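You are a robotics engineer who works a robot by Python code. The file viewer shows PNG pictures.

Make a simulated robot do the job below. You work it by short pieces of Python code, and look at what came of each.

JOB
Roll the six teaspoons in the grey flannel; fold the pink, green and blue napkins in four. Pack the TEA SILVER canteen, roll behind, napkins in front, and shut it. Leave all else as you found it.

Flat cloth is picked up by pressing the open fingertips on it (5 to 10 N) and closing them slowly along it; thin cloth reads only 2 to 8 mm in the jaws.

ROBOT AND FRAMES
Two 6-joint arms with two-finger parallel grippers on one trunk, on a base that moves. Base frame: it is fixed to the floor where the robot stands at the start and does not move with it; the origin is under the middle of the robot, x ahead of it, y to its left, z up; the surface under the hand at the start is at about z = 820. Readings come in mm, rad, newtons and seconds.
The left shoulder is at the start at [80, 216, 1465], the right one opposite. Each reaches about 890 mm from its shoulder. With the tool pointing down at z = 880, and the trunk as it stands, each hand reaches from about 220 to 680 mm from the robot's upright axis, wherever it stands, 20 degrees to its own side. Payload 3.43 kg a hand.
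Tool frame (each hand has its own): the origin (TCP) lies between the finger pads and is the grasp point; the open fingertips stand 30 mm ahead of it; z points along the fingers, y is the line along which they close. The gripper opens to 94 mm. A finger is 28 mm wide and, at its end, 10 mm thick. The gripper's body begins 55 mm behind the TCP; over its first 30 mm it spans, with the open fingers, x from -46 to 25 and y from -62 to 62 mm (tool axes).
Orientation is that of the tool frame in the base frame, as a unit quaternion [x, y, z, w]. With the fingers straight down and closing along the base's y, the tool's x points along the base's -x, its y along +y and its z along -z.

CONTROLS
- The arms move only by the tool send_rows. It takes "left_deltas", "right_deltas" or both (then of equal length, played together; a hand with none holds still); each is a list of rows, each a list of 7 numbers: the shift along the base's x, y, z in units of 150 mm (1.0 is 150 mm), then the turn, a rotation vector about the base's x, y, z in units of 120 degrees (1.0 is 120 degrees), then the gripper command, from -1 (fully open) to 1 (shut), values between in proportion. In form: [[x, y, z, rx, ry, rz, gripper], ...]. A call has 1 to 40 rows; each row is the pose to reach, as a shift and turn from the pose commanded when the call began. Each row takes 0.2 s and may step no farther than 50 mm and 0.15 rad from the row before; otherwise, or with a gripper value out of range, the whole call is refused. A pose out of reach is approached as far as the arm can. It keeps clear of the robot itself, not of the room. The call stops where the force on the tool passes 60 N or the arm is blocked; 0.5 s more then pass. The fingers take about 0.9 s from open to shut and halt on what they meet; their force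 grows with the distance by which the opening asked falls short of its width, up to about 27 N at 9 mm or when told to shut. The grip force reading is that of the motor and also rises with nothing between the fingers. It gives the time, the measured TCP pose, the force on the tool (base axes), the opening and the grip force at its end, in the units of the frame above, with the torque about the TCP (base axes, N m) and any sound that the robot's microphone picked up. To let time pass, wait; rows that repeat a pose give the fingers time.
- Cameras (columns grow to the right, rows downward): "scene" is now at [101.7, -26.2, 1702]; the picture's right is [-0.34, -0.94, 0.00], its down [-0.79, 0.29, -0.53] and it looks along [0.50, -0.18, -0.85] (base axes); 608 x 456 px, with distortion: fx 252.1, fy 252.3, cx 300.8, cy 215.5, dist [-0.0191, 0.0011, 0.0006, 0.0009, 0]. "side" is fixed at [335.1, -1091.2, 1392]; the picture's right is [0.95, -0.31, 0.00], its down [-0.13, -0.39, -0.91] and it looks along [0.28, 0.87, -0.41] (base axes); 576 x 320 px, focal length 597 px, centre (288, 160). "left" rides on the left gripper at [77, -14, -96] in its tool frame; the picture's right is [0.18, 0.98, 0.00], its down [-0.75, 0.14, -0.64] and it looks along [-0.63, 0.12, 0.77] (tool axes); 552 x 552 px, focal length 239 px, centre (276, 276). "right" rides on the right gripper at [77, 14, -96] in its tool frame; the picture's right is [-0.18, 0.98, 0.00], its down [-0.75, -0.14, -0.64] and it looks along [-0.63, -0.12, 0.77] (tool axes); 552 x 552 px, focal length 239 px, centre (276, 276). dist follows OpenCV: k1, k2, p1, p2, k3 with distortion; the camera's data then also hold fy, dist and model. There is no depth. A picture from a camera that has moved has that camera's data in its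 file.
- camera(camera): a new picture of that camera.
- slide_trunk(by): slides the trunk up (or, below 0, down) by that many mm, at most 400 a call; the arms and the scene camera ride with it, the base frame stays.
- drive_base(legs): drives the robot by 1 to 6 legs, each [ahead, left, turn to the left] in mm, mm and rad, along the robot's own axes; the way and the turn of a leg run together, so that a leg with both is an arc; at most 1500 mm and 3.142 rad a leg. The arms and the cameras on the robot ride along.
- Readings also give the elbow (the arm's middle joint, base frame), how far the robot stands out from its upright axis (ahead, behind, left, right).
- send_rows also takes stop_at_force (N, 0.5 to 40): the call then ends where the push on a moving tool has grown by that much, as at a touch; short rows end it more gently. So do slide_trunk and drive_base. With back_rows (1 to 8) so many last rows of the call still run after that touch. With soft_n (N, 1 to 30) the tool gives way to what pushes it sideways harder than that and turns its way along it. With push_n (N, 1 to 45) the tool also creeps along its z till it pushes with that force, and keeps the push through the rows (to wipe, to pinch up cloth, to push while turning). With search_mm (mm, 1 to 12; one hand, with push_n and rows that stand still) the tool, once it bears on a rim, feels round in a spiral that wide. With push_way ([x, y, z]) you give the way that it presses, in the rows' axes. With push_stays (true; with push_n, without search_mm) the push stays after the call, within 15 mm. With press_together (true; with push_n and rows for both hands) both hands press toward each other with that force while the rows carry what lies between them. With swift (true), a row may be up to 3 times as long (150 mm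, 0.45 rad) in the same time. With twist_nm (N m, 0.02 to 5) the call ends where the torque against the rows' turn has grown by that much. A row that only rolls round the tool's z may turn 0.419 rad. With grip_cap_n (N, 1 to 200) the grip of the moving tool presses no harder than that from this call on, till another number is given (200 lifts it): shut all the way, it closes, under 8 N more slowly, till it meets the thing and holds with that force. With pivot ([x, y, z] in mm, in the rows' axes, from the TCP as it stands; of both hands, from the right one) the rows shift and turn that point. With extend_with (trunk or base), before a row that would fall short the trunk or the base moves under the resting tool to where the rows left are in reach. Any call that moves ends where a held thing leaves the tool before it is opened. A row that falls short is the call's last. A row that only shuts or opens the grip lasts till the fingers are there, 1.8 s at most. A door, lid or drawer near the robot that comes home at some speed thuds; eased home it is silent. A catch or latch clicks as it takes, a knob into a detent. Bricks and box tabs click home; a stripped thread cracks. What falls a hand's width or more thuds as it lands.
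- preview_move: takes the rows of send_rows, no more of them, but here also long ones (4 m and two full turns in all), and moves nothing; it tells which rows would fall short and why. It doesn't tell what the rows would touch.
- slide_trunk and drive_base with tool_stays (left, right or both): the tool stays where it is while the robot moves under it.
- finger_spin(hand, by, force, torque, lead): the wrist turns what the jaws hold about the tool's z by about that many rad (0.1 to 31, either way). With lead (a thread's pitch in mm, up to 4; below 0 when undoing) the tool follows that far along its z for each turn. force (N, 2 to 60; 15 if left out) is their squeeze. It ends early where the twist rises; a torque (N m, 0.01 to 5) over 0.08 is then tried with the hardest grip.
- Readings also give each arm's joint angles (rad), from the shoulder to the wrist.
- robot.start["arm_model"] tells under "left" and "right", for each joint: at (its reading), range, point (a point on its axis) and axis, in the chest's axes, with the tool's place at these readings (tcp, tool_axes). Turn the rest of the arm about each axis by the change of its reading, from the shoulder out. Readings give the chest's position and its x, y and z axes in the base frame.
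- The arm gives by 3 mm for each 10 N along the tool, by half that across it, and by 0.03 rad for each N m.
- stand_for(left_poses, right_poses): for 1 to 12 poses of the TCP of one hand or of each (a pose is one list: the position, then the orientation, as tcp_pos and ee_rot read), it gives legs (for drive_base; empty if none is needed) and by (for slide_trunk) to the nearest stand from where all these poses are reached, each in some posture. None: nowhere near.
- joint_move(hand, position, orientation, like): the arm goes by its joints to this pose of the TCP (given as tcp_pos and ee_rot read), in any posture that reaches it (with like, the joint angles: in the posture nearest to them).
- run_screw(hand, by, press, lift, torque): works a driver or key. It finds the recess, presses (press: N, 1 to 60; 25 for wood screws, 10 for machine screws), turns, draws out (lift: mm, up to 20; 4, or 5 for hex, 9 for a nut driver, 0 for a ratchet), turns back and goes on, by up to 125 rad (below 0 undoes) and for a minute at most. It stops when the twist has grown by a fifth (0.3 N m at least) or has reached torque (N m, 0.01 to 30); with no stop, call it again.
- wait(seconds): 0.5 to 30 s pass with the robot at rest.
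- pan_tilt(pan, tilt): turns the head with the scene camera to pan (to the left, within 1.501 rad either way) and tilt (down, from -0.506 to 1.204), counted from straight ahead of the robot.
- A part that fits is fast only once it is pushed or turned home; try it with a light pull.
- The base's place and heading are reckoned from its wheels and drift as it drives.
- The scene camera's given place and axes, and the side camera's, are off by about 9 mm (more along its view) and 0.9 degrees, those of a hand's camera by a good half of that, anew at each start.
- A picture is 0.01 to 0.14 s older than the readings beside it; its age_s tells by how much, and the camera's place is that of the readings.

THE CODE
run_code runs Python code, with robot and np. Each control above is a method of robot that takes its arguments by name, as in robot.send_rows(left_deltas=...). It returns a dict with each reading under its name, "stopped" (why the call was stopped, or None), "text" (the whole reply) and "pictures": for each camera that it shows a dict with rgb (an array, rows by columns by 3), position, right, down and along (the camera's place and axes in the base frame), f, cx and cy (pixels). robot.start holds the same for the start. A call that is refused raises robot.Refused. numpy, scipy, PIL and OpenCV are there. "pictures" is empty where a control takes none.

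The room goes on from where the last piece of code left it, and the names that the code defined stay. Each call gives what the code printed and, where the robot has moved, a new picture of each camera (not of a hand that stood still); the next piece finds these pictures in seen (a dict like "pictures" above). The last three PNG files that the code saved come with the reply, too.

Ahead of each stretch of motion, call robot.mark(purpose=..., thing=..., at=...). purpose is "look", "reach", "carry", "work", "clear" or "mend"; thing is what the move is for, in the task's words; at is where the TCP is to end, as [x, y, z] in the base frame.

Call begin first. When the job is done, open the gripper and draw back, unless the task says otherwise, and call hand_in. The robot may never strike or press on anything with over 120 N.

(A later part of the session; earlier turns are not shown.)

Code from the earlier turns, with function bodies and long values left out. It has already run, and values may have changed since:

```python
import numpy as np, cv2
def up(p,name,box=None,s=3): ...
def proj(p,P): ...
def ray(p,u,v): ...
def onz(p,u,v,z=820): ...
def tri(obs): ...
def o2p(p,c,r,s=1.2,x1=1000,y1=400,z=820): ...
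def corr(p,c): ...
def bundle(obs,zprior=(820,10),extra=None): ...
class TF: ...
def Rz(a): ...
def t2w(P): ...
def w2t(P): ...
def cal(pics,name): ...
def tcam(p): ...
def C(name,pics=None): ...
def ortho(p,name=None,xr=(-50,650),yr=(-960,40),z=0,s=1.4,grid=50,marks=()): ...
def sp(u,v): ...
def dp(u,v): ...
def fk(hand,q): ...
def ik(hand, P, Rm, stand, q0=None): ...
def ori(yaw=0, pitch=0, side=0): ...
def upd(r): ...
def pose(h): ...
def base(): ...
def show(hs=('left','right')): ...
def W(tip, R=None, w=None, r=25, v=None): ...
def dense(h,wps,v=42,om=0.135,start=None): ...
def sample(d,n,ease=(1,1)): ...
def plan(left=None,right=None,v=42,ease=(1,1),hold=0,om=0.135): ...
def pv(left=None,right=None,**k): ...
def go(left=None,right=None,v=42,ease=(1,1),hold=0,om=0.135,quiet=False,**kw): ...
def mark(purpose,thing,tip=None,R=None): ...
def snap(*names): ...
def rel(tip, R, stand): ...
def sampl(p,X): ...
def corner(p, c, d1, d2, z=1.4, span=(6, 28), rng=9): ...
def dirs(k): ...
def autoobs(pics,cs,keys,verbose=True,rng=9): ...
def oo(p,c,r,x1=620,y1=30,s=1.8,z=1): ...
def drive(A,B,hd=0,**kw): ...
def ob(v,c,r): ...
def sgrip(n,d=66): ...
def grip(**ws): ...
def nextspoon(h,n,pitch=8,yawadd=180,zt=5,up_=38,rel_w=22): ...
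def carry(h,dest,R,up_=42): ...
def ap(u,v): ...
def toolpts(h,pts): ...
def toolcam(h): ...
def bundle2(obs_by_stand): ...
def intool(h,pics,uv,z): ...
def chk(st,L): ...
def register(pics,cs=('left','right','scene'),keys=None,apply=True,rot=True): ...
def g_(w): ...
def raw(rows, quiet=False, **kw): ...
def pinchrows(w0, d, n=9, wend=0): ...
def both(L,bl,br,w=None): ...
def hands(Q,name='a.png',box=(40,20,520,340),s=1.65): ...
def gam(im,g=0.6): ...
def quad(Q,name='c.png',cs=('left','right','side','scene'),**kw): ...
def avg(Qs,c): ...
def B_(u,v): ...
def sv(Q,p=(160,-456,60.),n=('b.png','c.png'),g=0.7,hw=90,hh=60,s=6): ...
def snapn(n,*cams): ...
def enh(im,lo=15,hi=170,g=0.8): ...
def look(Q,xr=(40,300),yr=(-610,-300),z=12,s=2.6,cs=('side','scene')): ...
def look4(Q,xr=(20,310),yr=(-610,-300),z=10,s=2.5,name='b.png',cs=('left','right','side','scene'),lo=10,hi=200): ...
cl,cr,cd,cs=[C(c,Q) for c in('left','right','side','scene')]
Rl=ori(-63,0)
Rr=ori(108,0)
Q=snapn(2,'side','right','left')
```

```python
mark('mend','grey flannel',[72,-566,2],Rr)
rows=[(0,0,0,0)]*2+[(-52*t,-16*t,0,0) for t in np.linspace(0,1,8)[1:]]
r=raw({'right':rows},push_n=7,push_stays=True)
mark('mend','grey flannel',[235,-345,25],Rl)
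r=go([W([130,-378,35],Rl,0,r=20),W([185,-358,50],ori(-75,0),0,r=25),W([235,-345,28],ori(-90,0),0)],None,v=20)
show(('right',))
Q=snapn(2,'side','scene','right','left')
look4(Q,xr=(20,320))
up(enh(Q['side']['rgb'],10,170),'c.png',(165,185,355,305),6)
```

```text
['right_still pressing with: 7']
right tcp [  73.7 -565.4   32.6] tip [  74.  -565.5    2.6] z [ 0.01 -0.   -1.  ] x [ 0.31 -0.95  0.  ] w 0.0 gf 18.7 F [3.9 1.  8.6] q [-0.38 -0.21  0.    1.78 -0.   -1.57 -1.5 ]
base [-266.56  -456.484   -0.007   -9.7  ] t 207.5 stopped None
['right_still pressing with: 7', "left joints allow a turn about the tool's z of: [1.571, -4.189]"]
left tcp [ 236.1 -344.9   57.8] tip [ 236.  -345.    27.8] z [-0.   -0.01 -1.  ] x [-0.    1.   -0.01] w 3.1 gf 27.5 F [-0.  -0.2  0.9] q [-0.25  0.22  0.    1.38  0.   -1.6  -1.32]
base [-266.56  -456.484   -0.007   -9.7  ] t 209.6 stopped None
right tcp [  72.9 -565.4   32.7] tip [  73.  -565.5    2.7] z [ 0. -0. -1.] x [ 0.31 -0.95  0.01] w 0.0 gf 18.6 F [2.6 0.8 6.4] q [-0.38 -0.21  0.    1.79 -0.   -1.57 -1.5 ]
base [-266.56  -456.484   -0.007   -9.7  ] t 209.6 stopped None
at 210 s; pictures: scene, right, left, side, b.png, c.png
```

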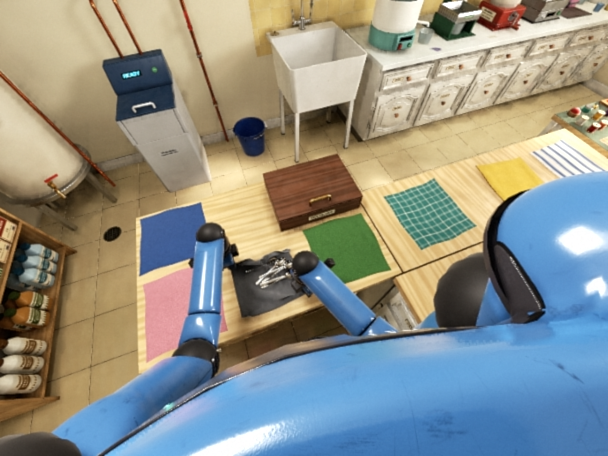

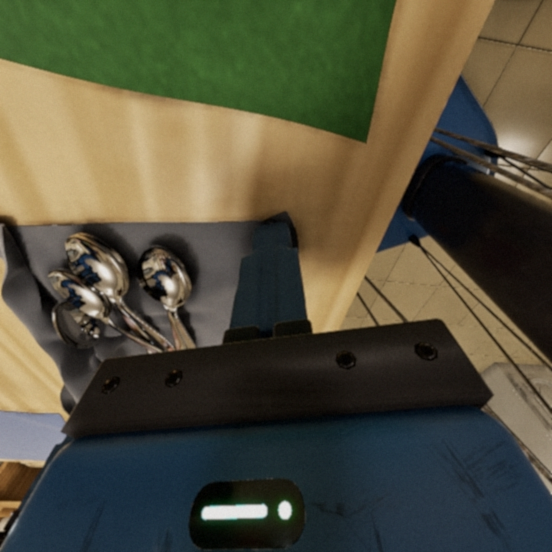

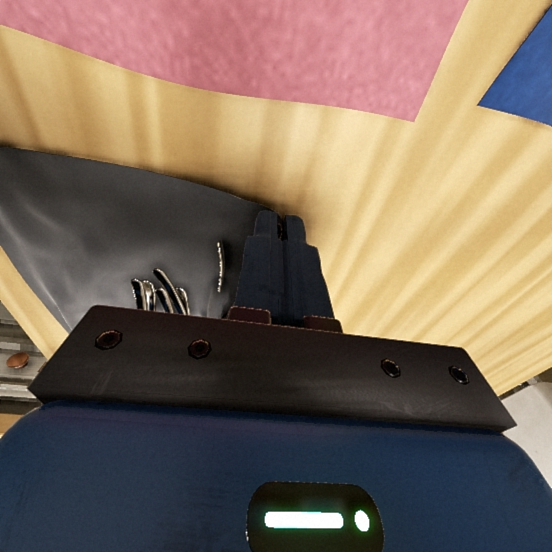

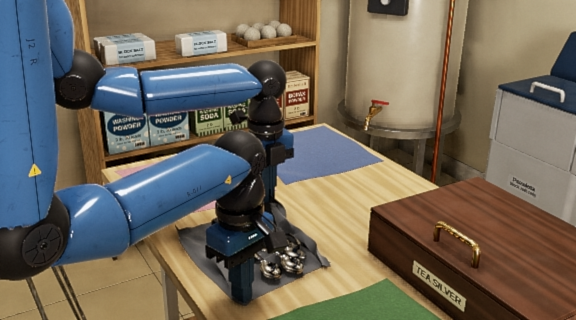

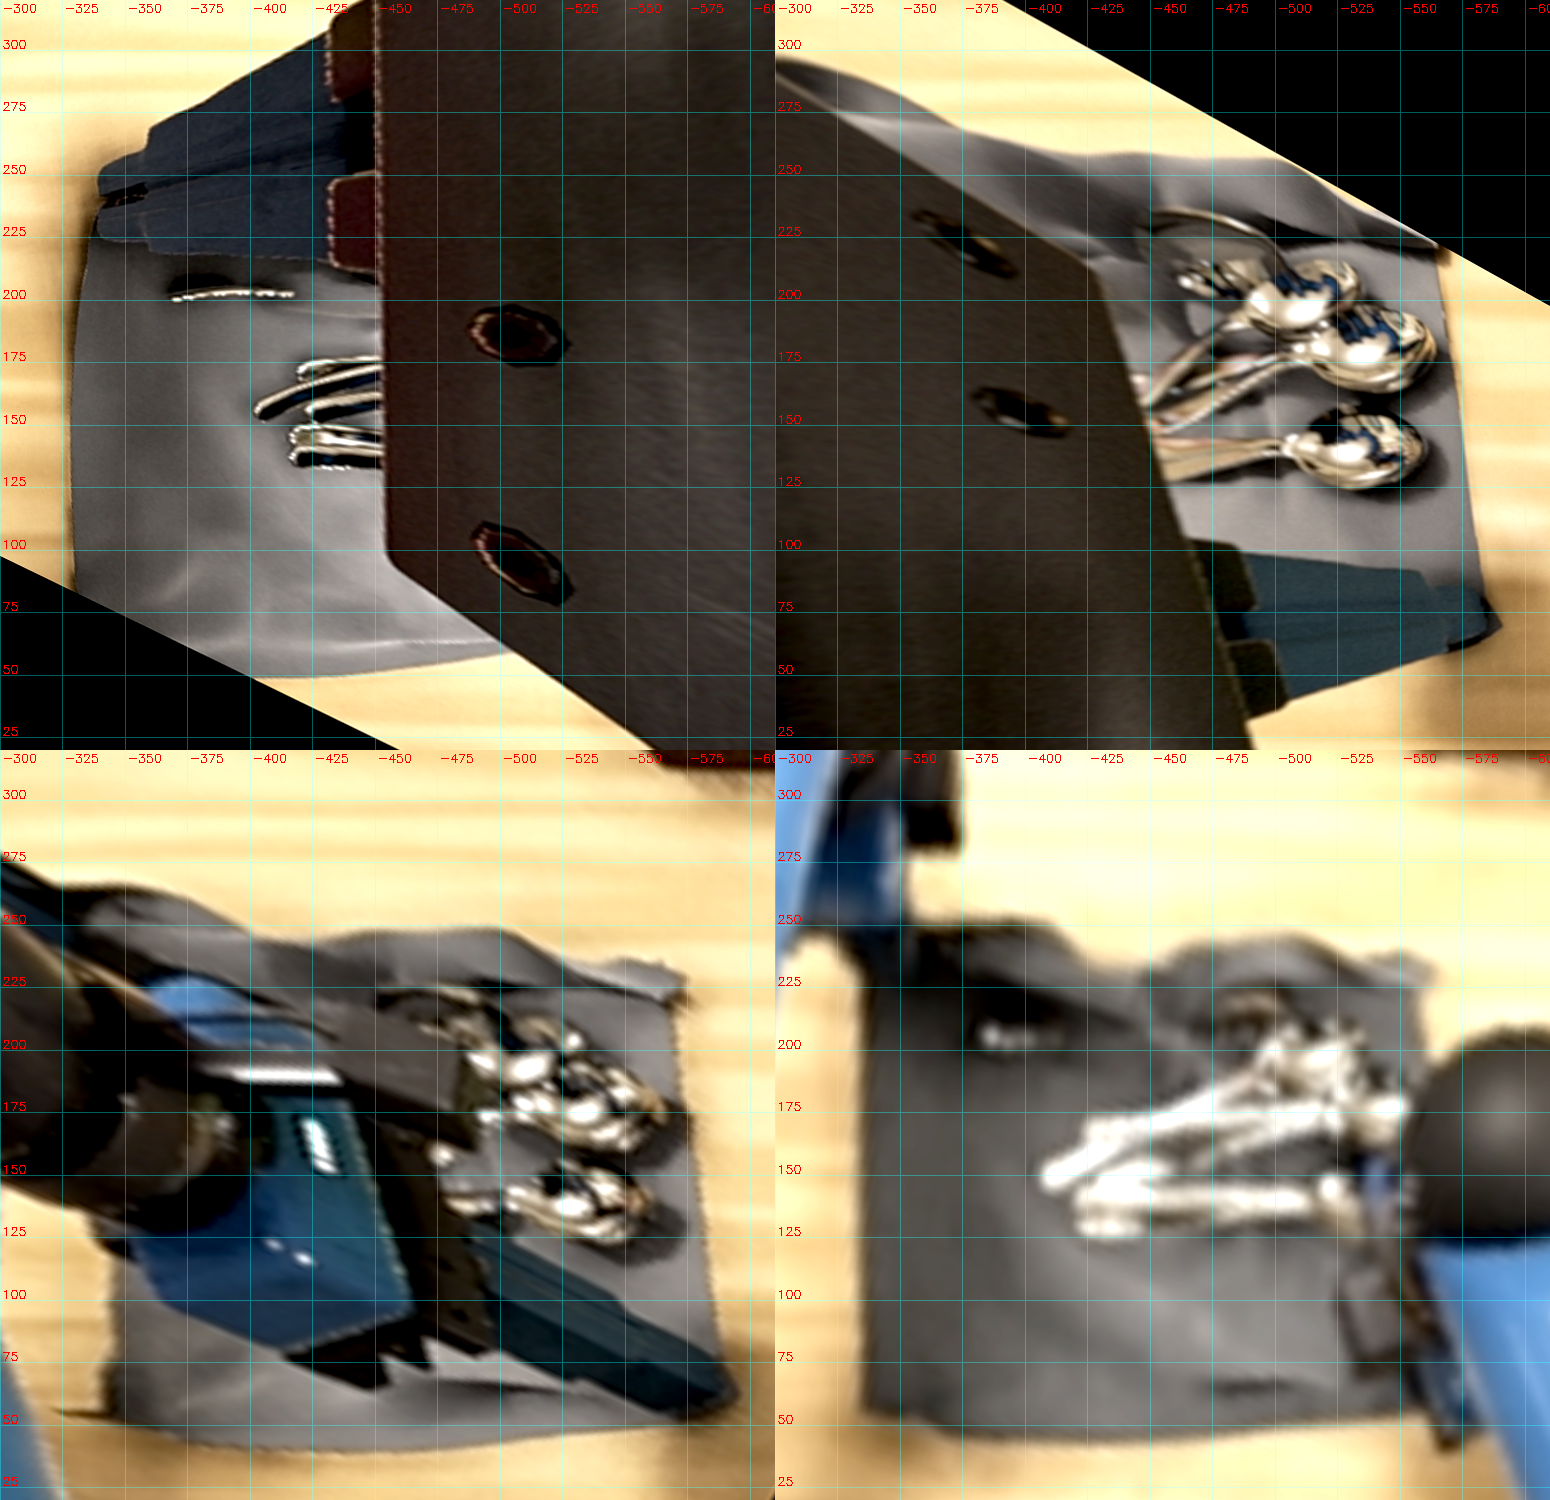

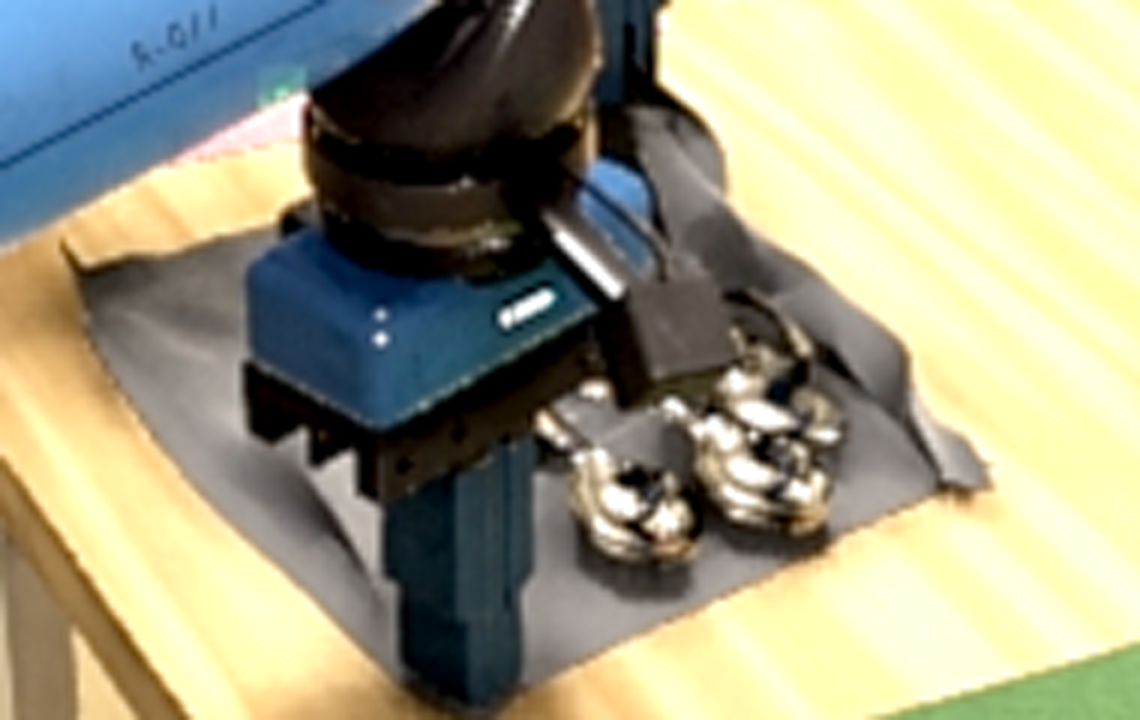

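```python
mark('mend','grey flannel',[285,-330,10],ori(-90,0))
r=go([W([285,-330,10],ori(-90,0),0)],None,v=12,stop_at_force=7)
show(('right',))
Q=snapn(2,'side','scene','right','left')
look4(Q,xr=(20,320))
up(enh(Q['side']['rgb'],10,170),'c.png',(165,185,355,305),6)
```

```text
['right_still pressing with: 7', "left joints allow a turn about the tool's z of: [1.571, -4.363]"]
left tcp [ 283.2 -330.9   39.5] tip [ 283.2 -330.9    9.5] z [ 0.  0. -1.] x [0.01 1.   0.  ] w 3.1 gf 27.3 F [-2.3 -3.6  1.2] q [-0.2   0.37  0.    1.11 -0.   -1.48 -1.38]
base [-266.56  -456.484   -0.007   -9.7  ] t 212.5 stopped None
right tcp [  72.7 -565.3   32.7] tip [  72.9 -565.3    2.7] z [ 0.01 -0.   -1.  ] x [ 0.31 -0.95  0.  ] w 0.0 gf 18.7 F [3.2 1.8 4.8] q [-0.38 -0.21  0.    1.78 -0.   -1.57 -1.5 ]
base [-266.56  -456.484   -0.007   -9.7  ] t 212.5 stopped None
at 213 s; pictures: scene, left, side, b.png, c.png
```

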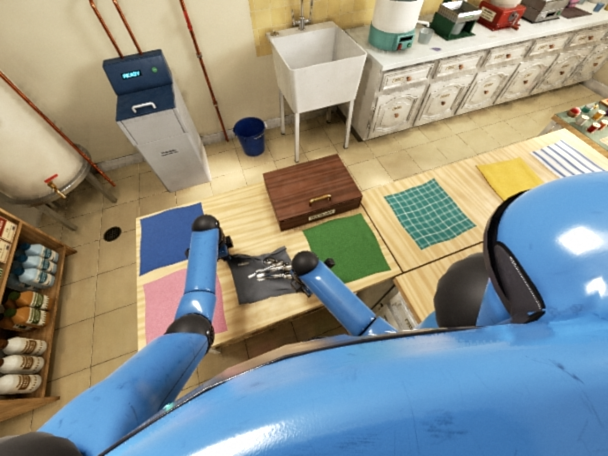

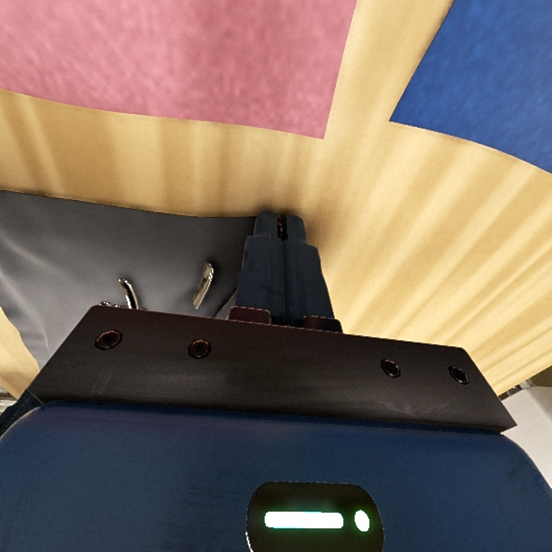

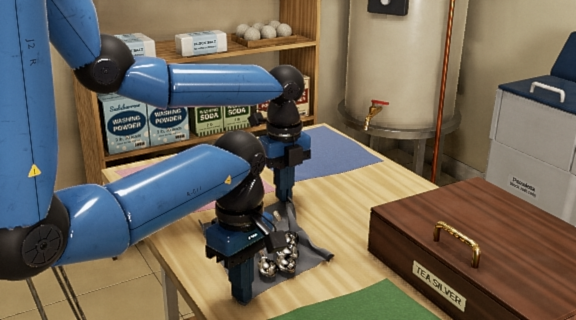

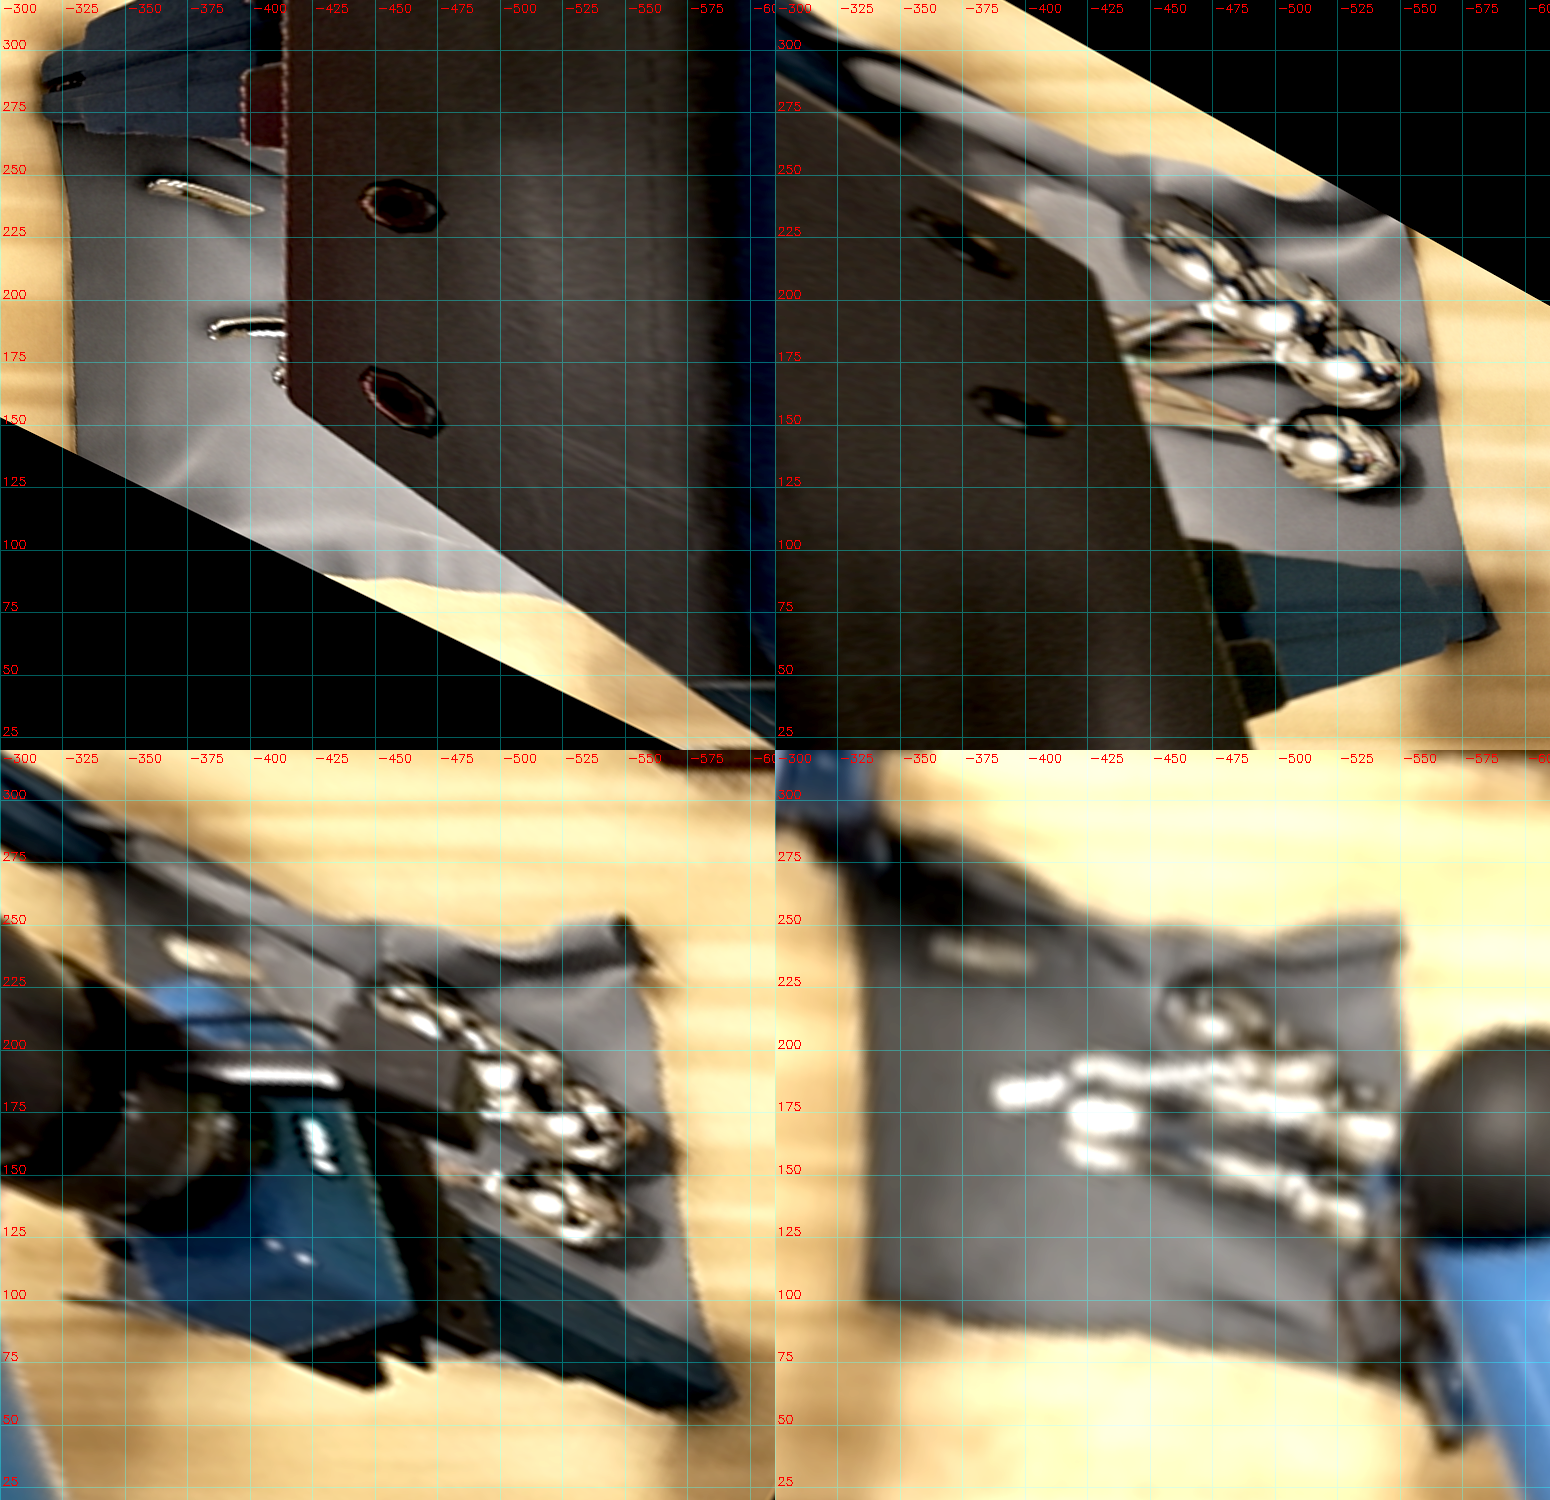

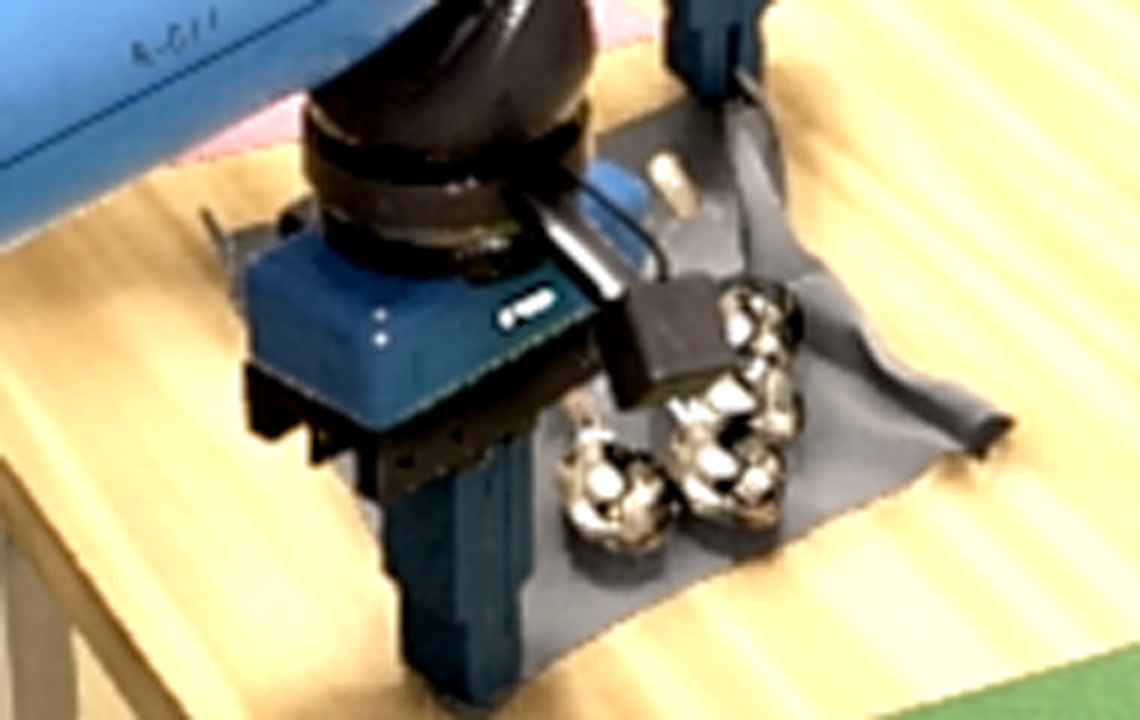

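```python
Rr=ori(77,0)
mark('mend','teaspoons',[148,-490,4],Rr)
r=go([W([278,-334,5],ori(-90,0),0)],[W([73,-565,35],ori(104,0),10,r=22),W([146,-488,62],Rr,20)])
Q=snapn(3,'side','scene','right','left')
look4(Q,xr=(50,300),yr=(-600,-320),s=2.8,z=8)
up(enh(Q['right']['rgb'],10,220),'a.png',(130,100,400,340),4)
up(enh(Q['side']['rgb'],10,170),'c.png',(185,190,355,305),6)
```

```text
["left joints allow a turn about the tool's z of: [1.571, -4.363]", "right joints allow a turn about the tool's z of: [3.84, -2.094]"]
left tcp [ 279.3 -333.1   36.1] tip [ 279.3 -333.     6.1] z [-0.  0. -1.] x [-0.  1.  0.] w 3.4 gf 26.8 F [ 0.4 -0.6  1.7] q [-0.2   0.36  0.    1.11 -0.   -1.48 -1.36]
right tcp [ 145.2 -488.8   89.1] tip [ 145.  -488.7   59.1] z [-0.01  0.   -1.  ] x [-0.22 -0.98  0.  ] w 18.7 gf 0.1 F [ 0.9 -0.4  0.4] q [-0.5   0.06  0.    1.68  0.   -1.75 -0.86]
base [-266.56  -456.484   -0.007   -9.7  ] t 214.3 stopped None
at 214 s; pictures: scene, right, left, side, b.png, a.png, c.png
```

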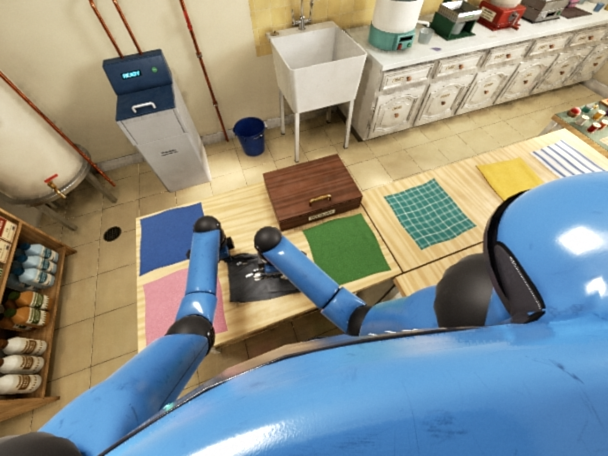

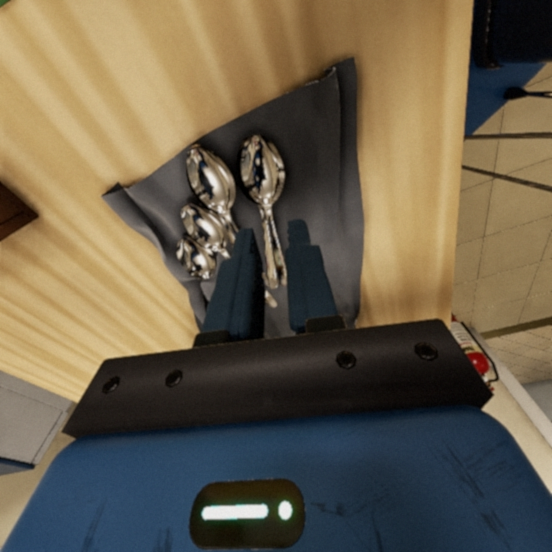

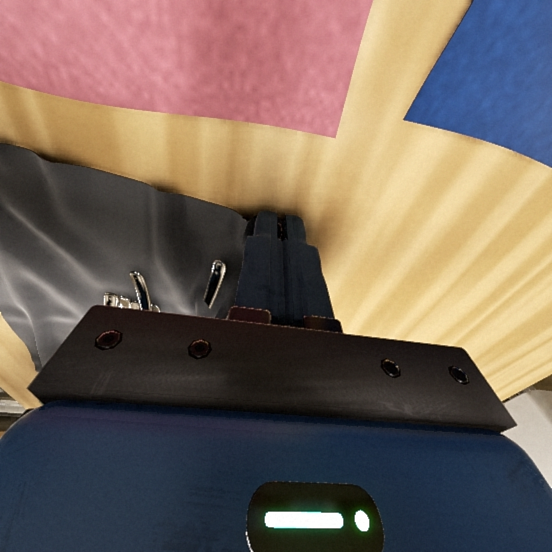

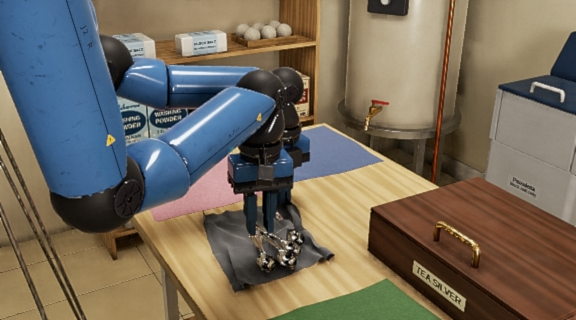

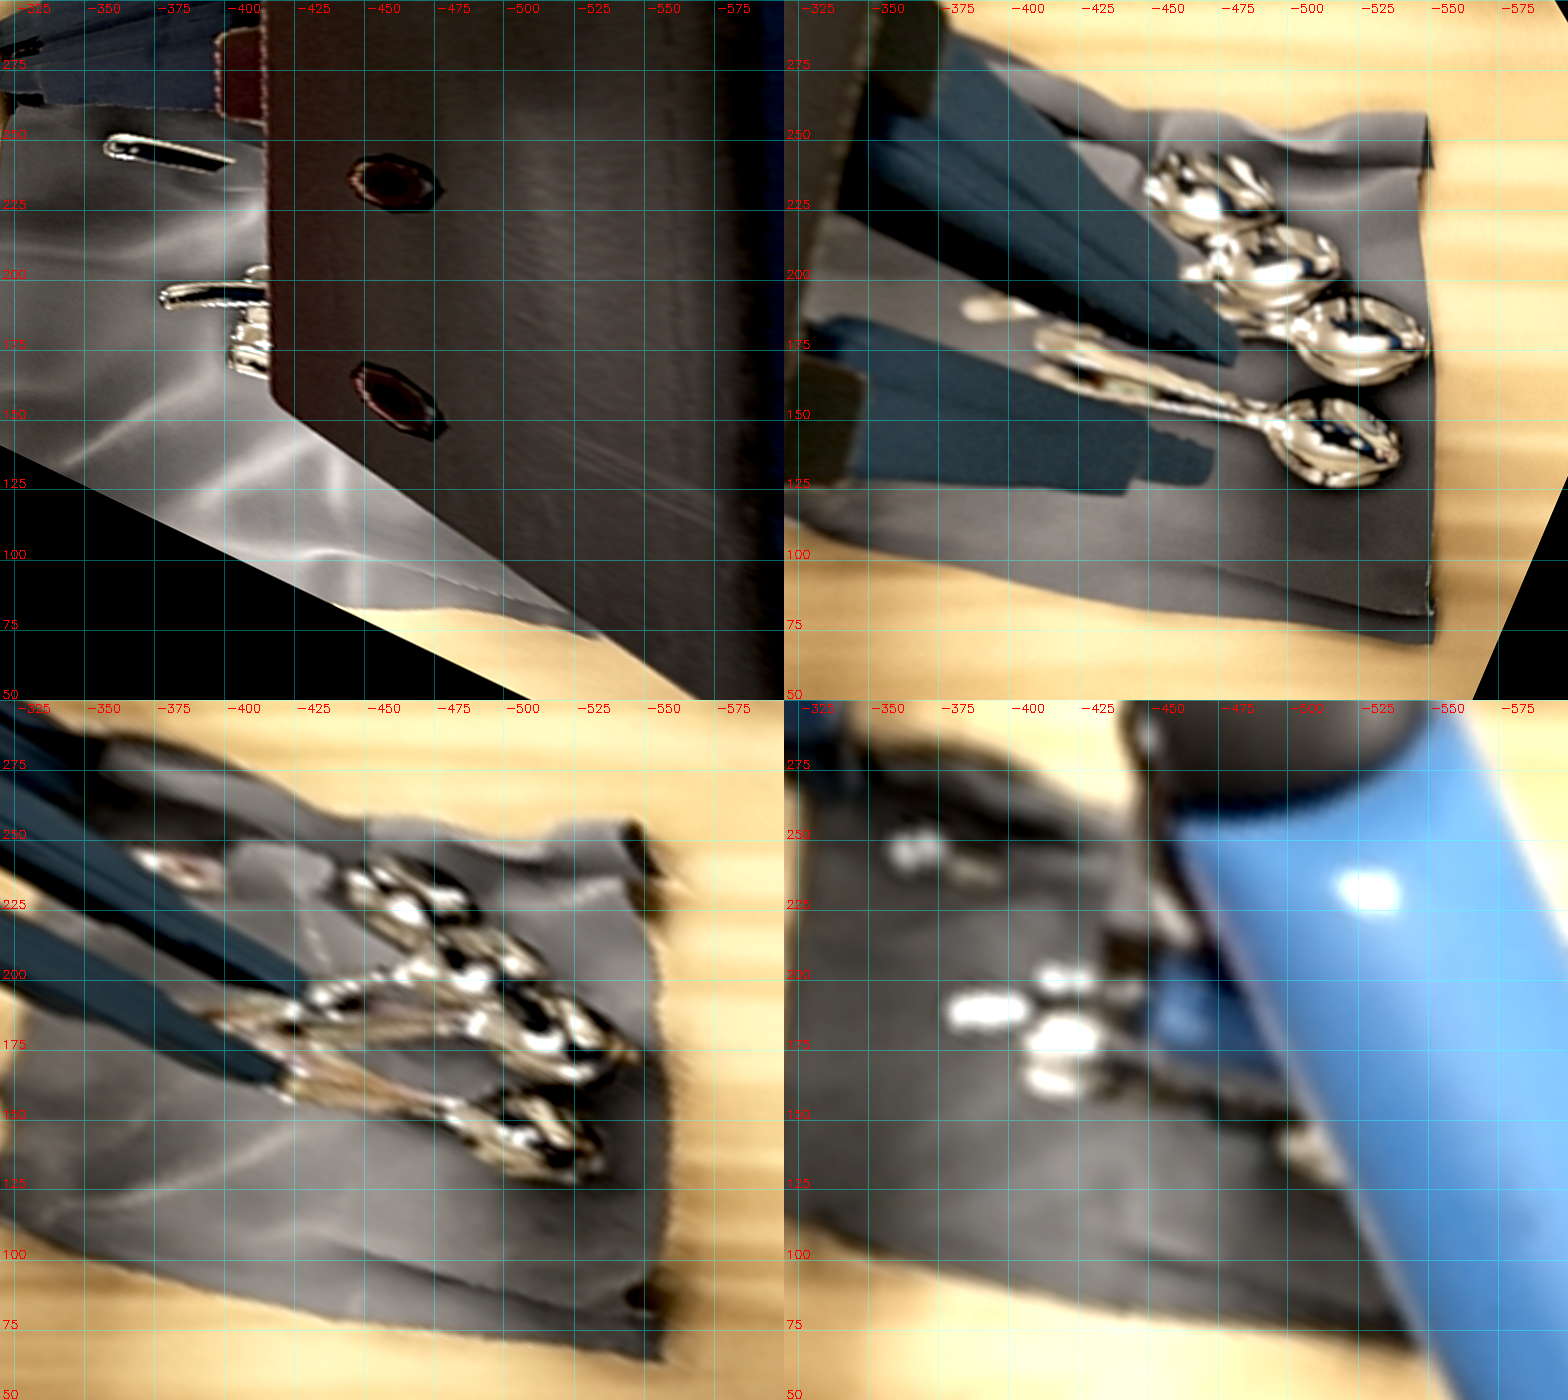

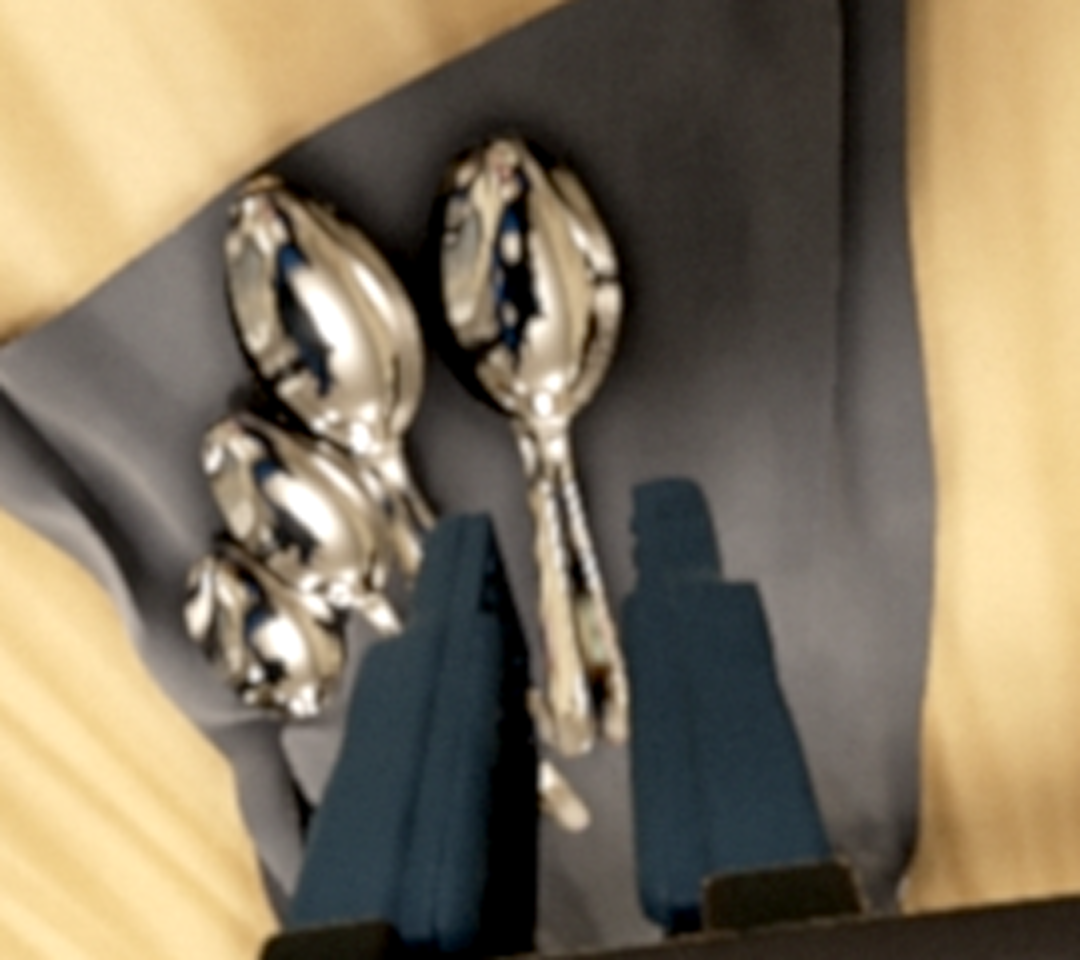

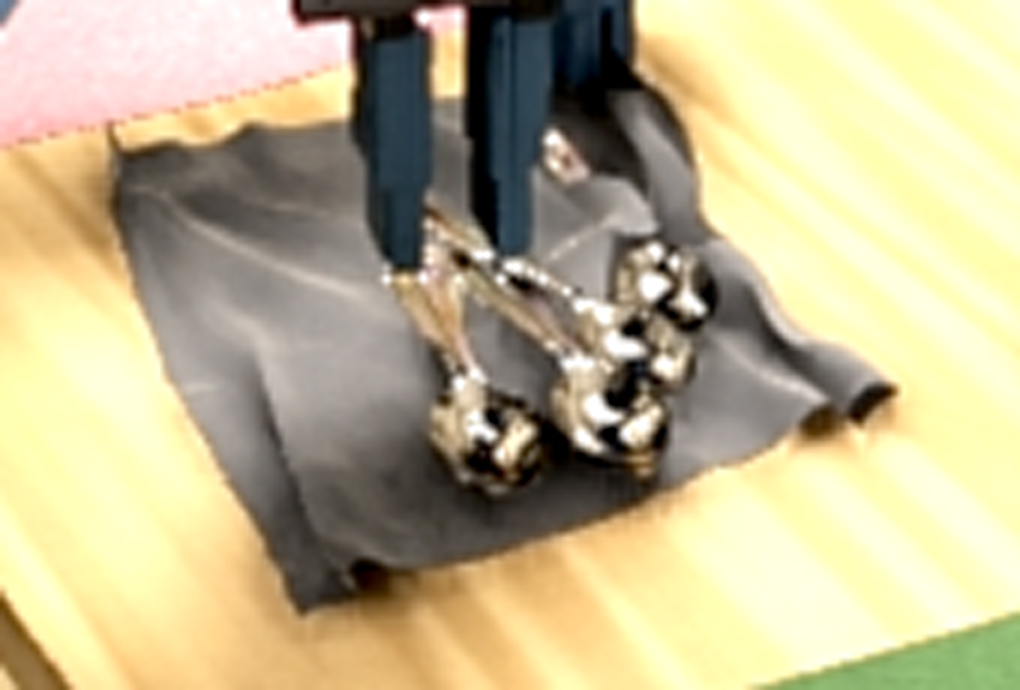

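```python
Rr=ori(76,0)
r=go(None,[W([153,-477,30],Rr,19,r=12),W([153,-477,4.2],Rr,19,v=18)],quiet=True)
r=grip(right=0)
Wr=[W([153,-475,40],ori(66,0),0,r=20,v=20),W([152,-450,48],ori(-15,0),0,r=30),W([158.6,-415.4,32],ori(-104,0),0,r=15),W([158.6,-415.4,5.5],ori(-106.5,0),0,v=14)]
r=pv(None,Wr)
Q=snapn(2,'side','right')
up(enh(Q['right']['rgb'],10,220),'a.png',(130,100,400,340),4)
```

```text
["right joints allow a turn about the tool's z of: [3.665, -2.094]"]
['left_mean force: [0.42, -0.64, 1.73]', 'right_mean force: [-0.07, 0.73, -0.33]']
right tcp [ 153.4 -477.7   33.8] tip [ 153.4 -477.4    3.8] z [ 0.    0.01 -1.  ] x [-0.25 -0.97 -0.01] w 5.2 gf 26.6 F [-0.2  0.6 -0.6] q [-0.51  0.09  0.    1.47  0.   -1.56 -0.81]
base [-266.56  -456.484   -0.007   -9.7  ] t 216.3 stopped None
27 rows: right hand would fall short: row 25, 26, 27 (row 25: joint 6 at its end (1 is at the shoulder); short by 2.0 mm and 0.82 rad; another posture of the arm reaches the last pose; with extend_with the robot looks for a place from which the rows are in reach)
at 216 s; pictures: scene, right, side, a.png
```

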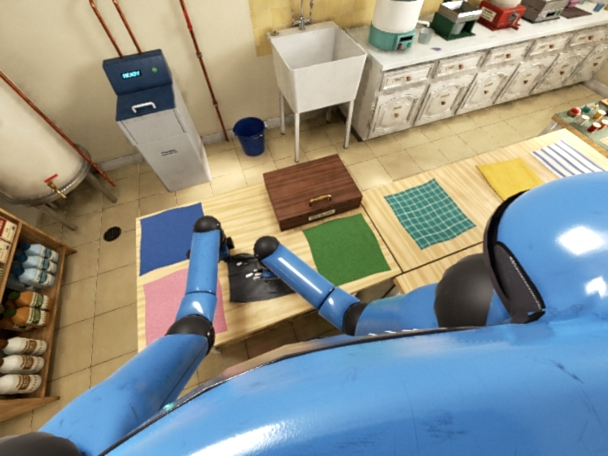

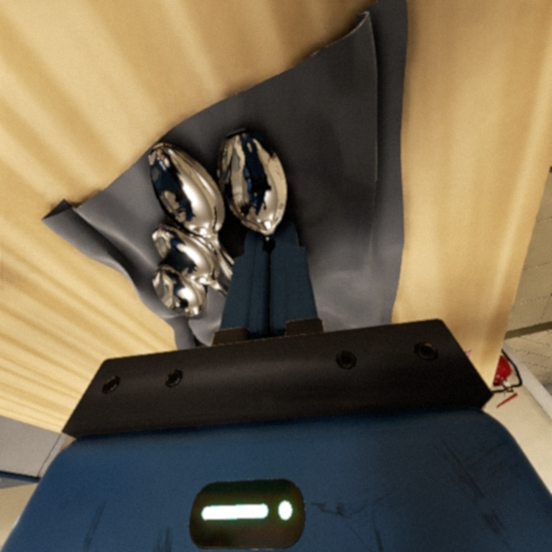

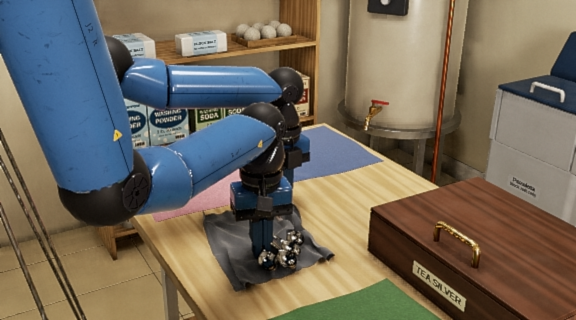

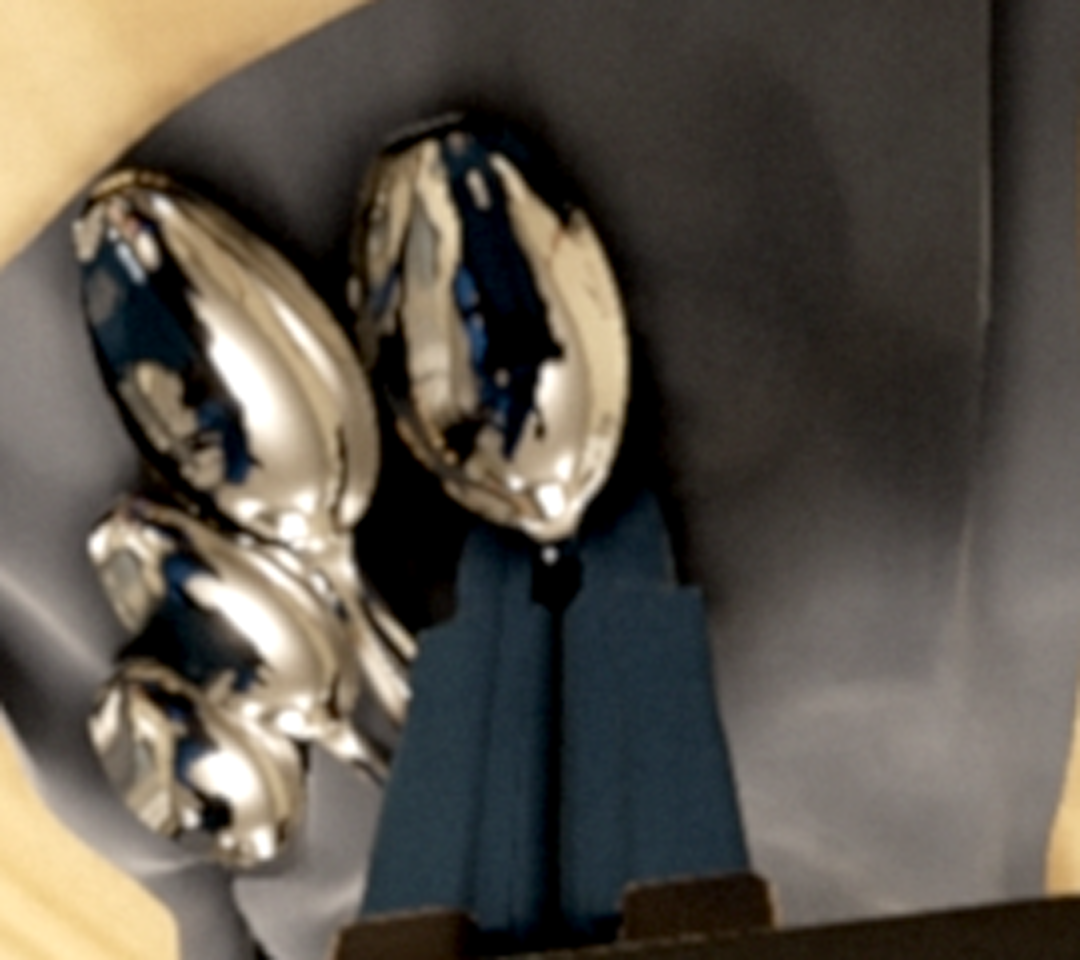

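```python
Wr=[W([153,-475,40],ori(66,0),0,r=20,v=20),W([152,-450,48],ori(-15,0),0,r=30),W([159.5,-415.4,32],ori(-100,0),0,r=15),W([159.5,-415.4,5.5],ori(-102.5,0),0,v=14)]
r=pv(None,Wr)
```

```text
27 rows: every row is in reach
at 216 s; pictures: scene, side
```

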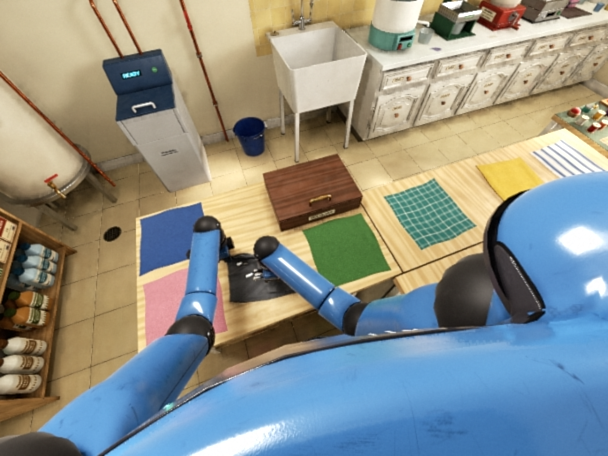

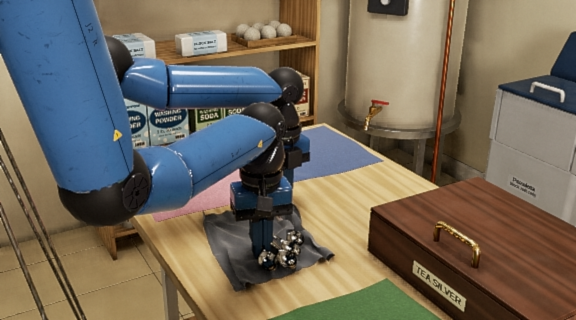

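```python
mark('mend','teaspoons',[159.5,-415.4,5],ori(-102.5,0))
Wr=[W([153,-476,36],ori(70,0),0,r=16,v=20),W([152,-450,44],ori(-15,0),0,r=30),W([159.5,-415.4,30],ori(-100,0),0,r=15),W([159.5,-415.4,5.0],ori(-102.3,0),0,v=12)]
r=go(None,Wr)
Q=snapn(2,'side','right','scene','left')
up(enh(Q['right']['rgb'],10,220),'a.png',(130,80,430,340),3.5)
up(enh(Q['side']['rgb'],10,170),'c.png',(185,190,355,305),6)
```

```text
["right joints allow a turn about the tool's z of: [0.524, -5.411]"]
right tcp [ 159.3 -414.7   36.3] tip [ 159.3 -414.7    6.3] z [ 0.  0. -1.] x [0.21 0.98 0.  ] w 5.2 gf 26.5 F [ 0.6 -0.7  1.9] q [-0.64  0.21  0.    1.32  0.   -1.54  2.41]
base [-266.56  -456.484   -0.007   -9.6  ] t 222.0 stopped None
at 223 s; pictures: scene, right, side, a.png, c.png
```

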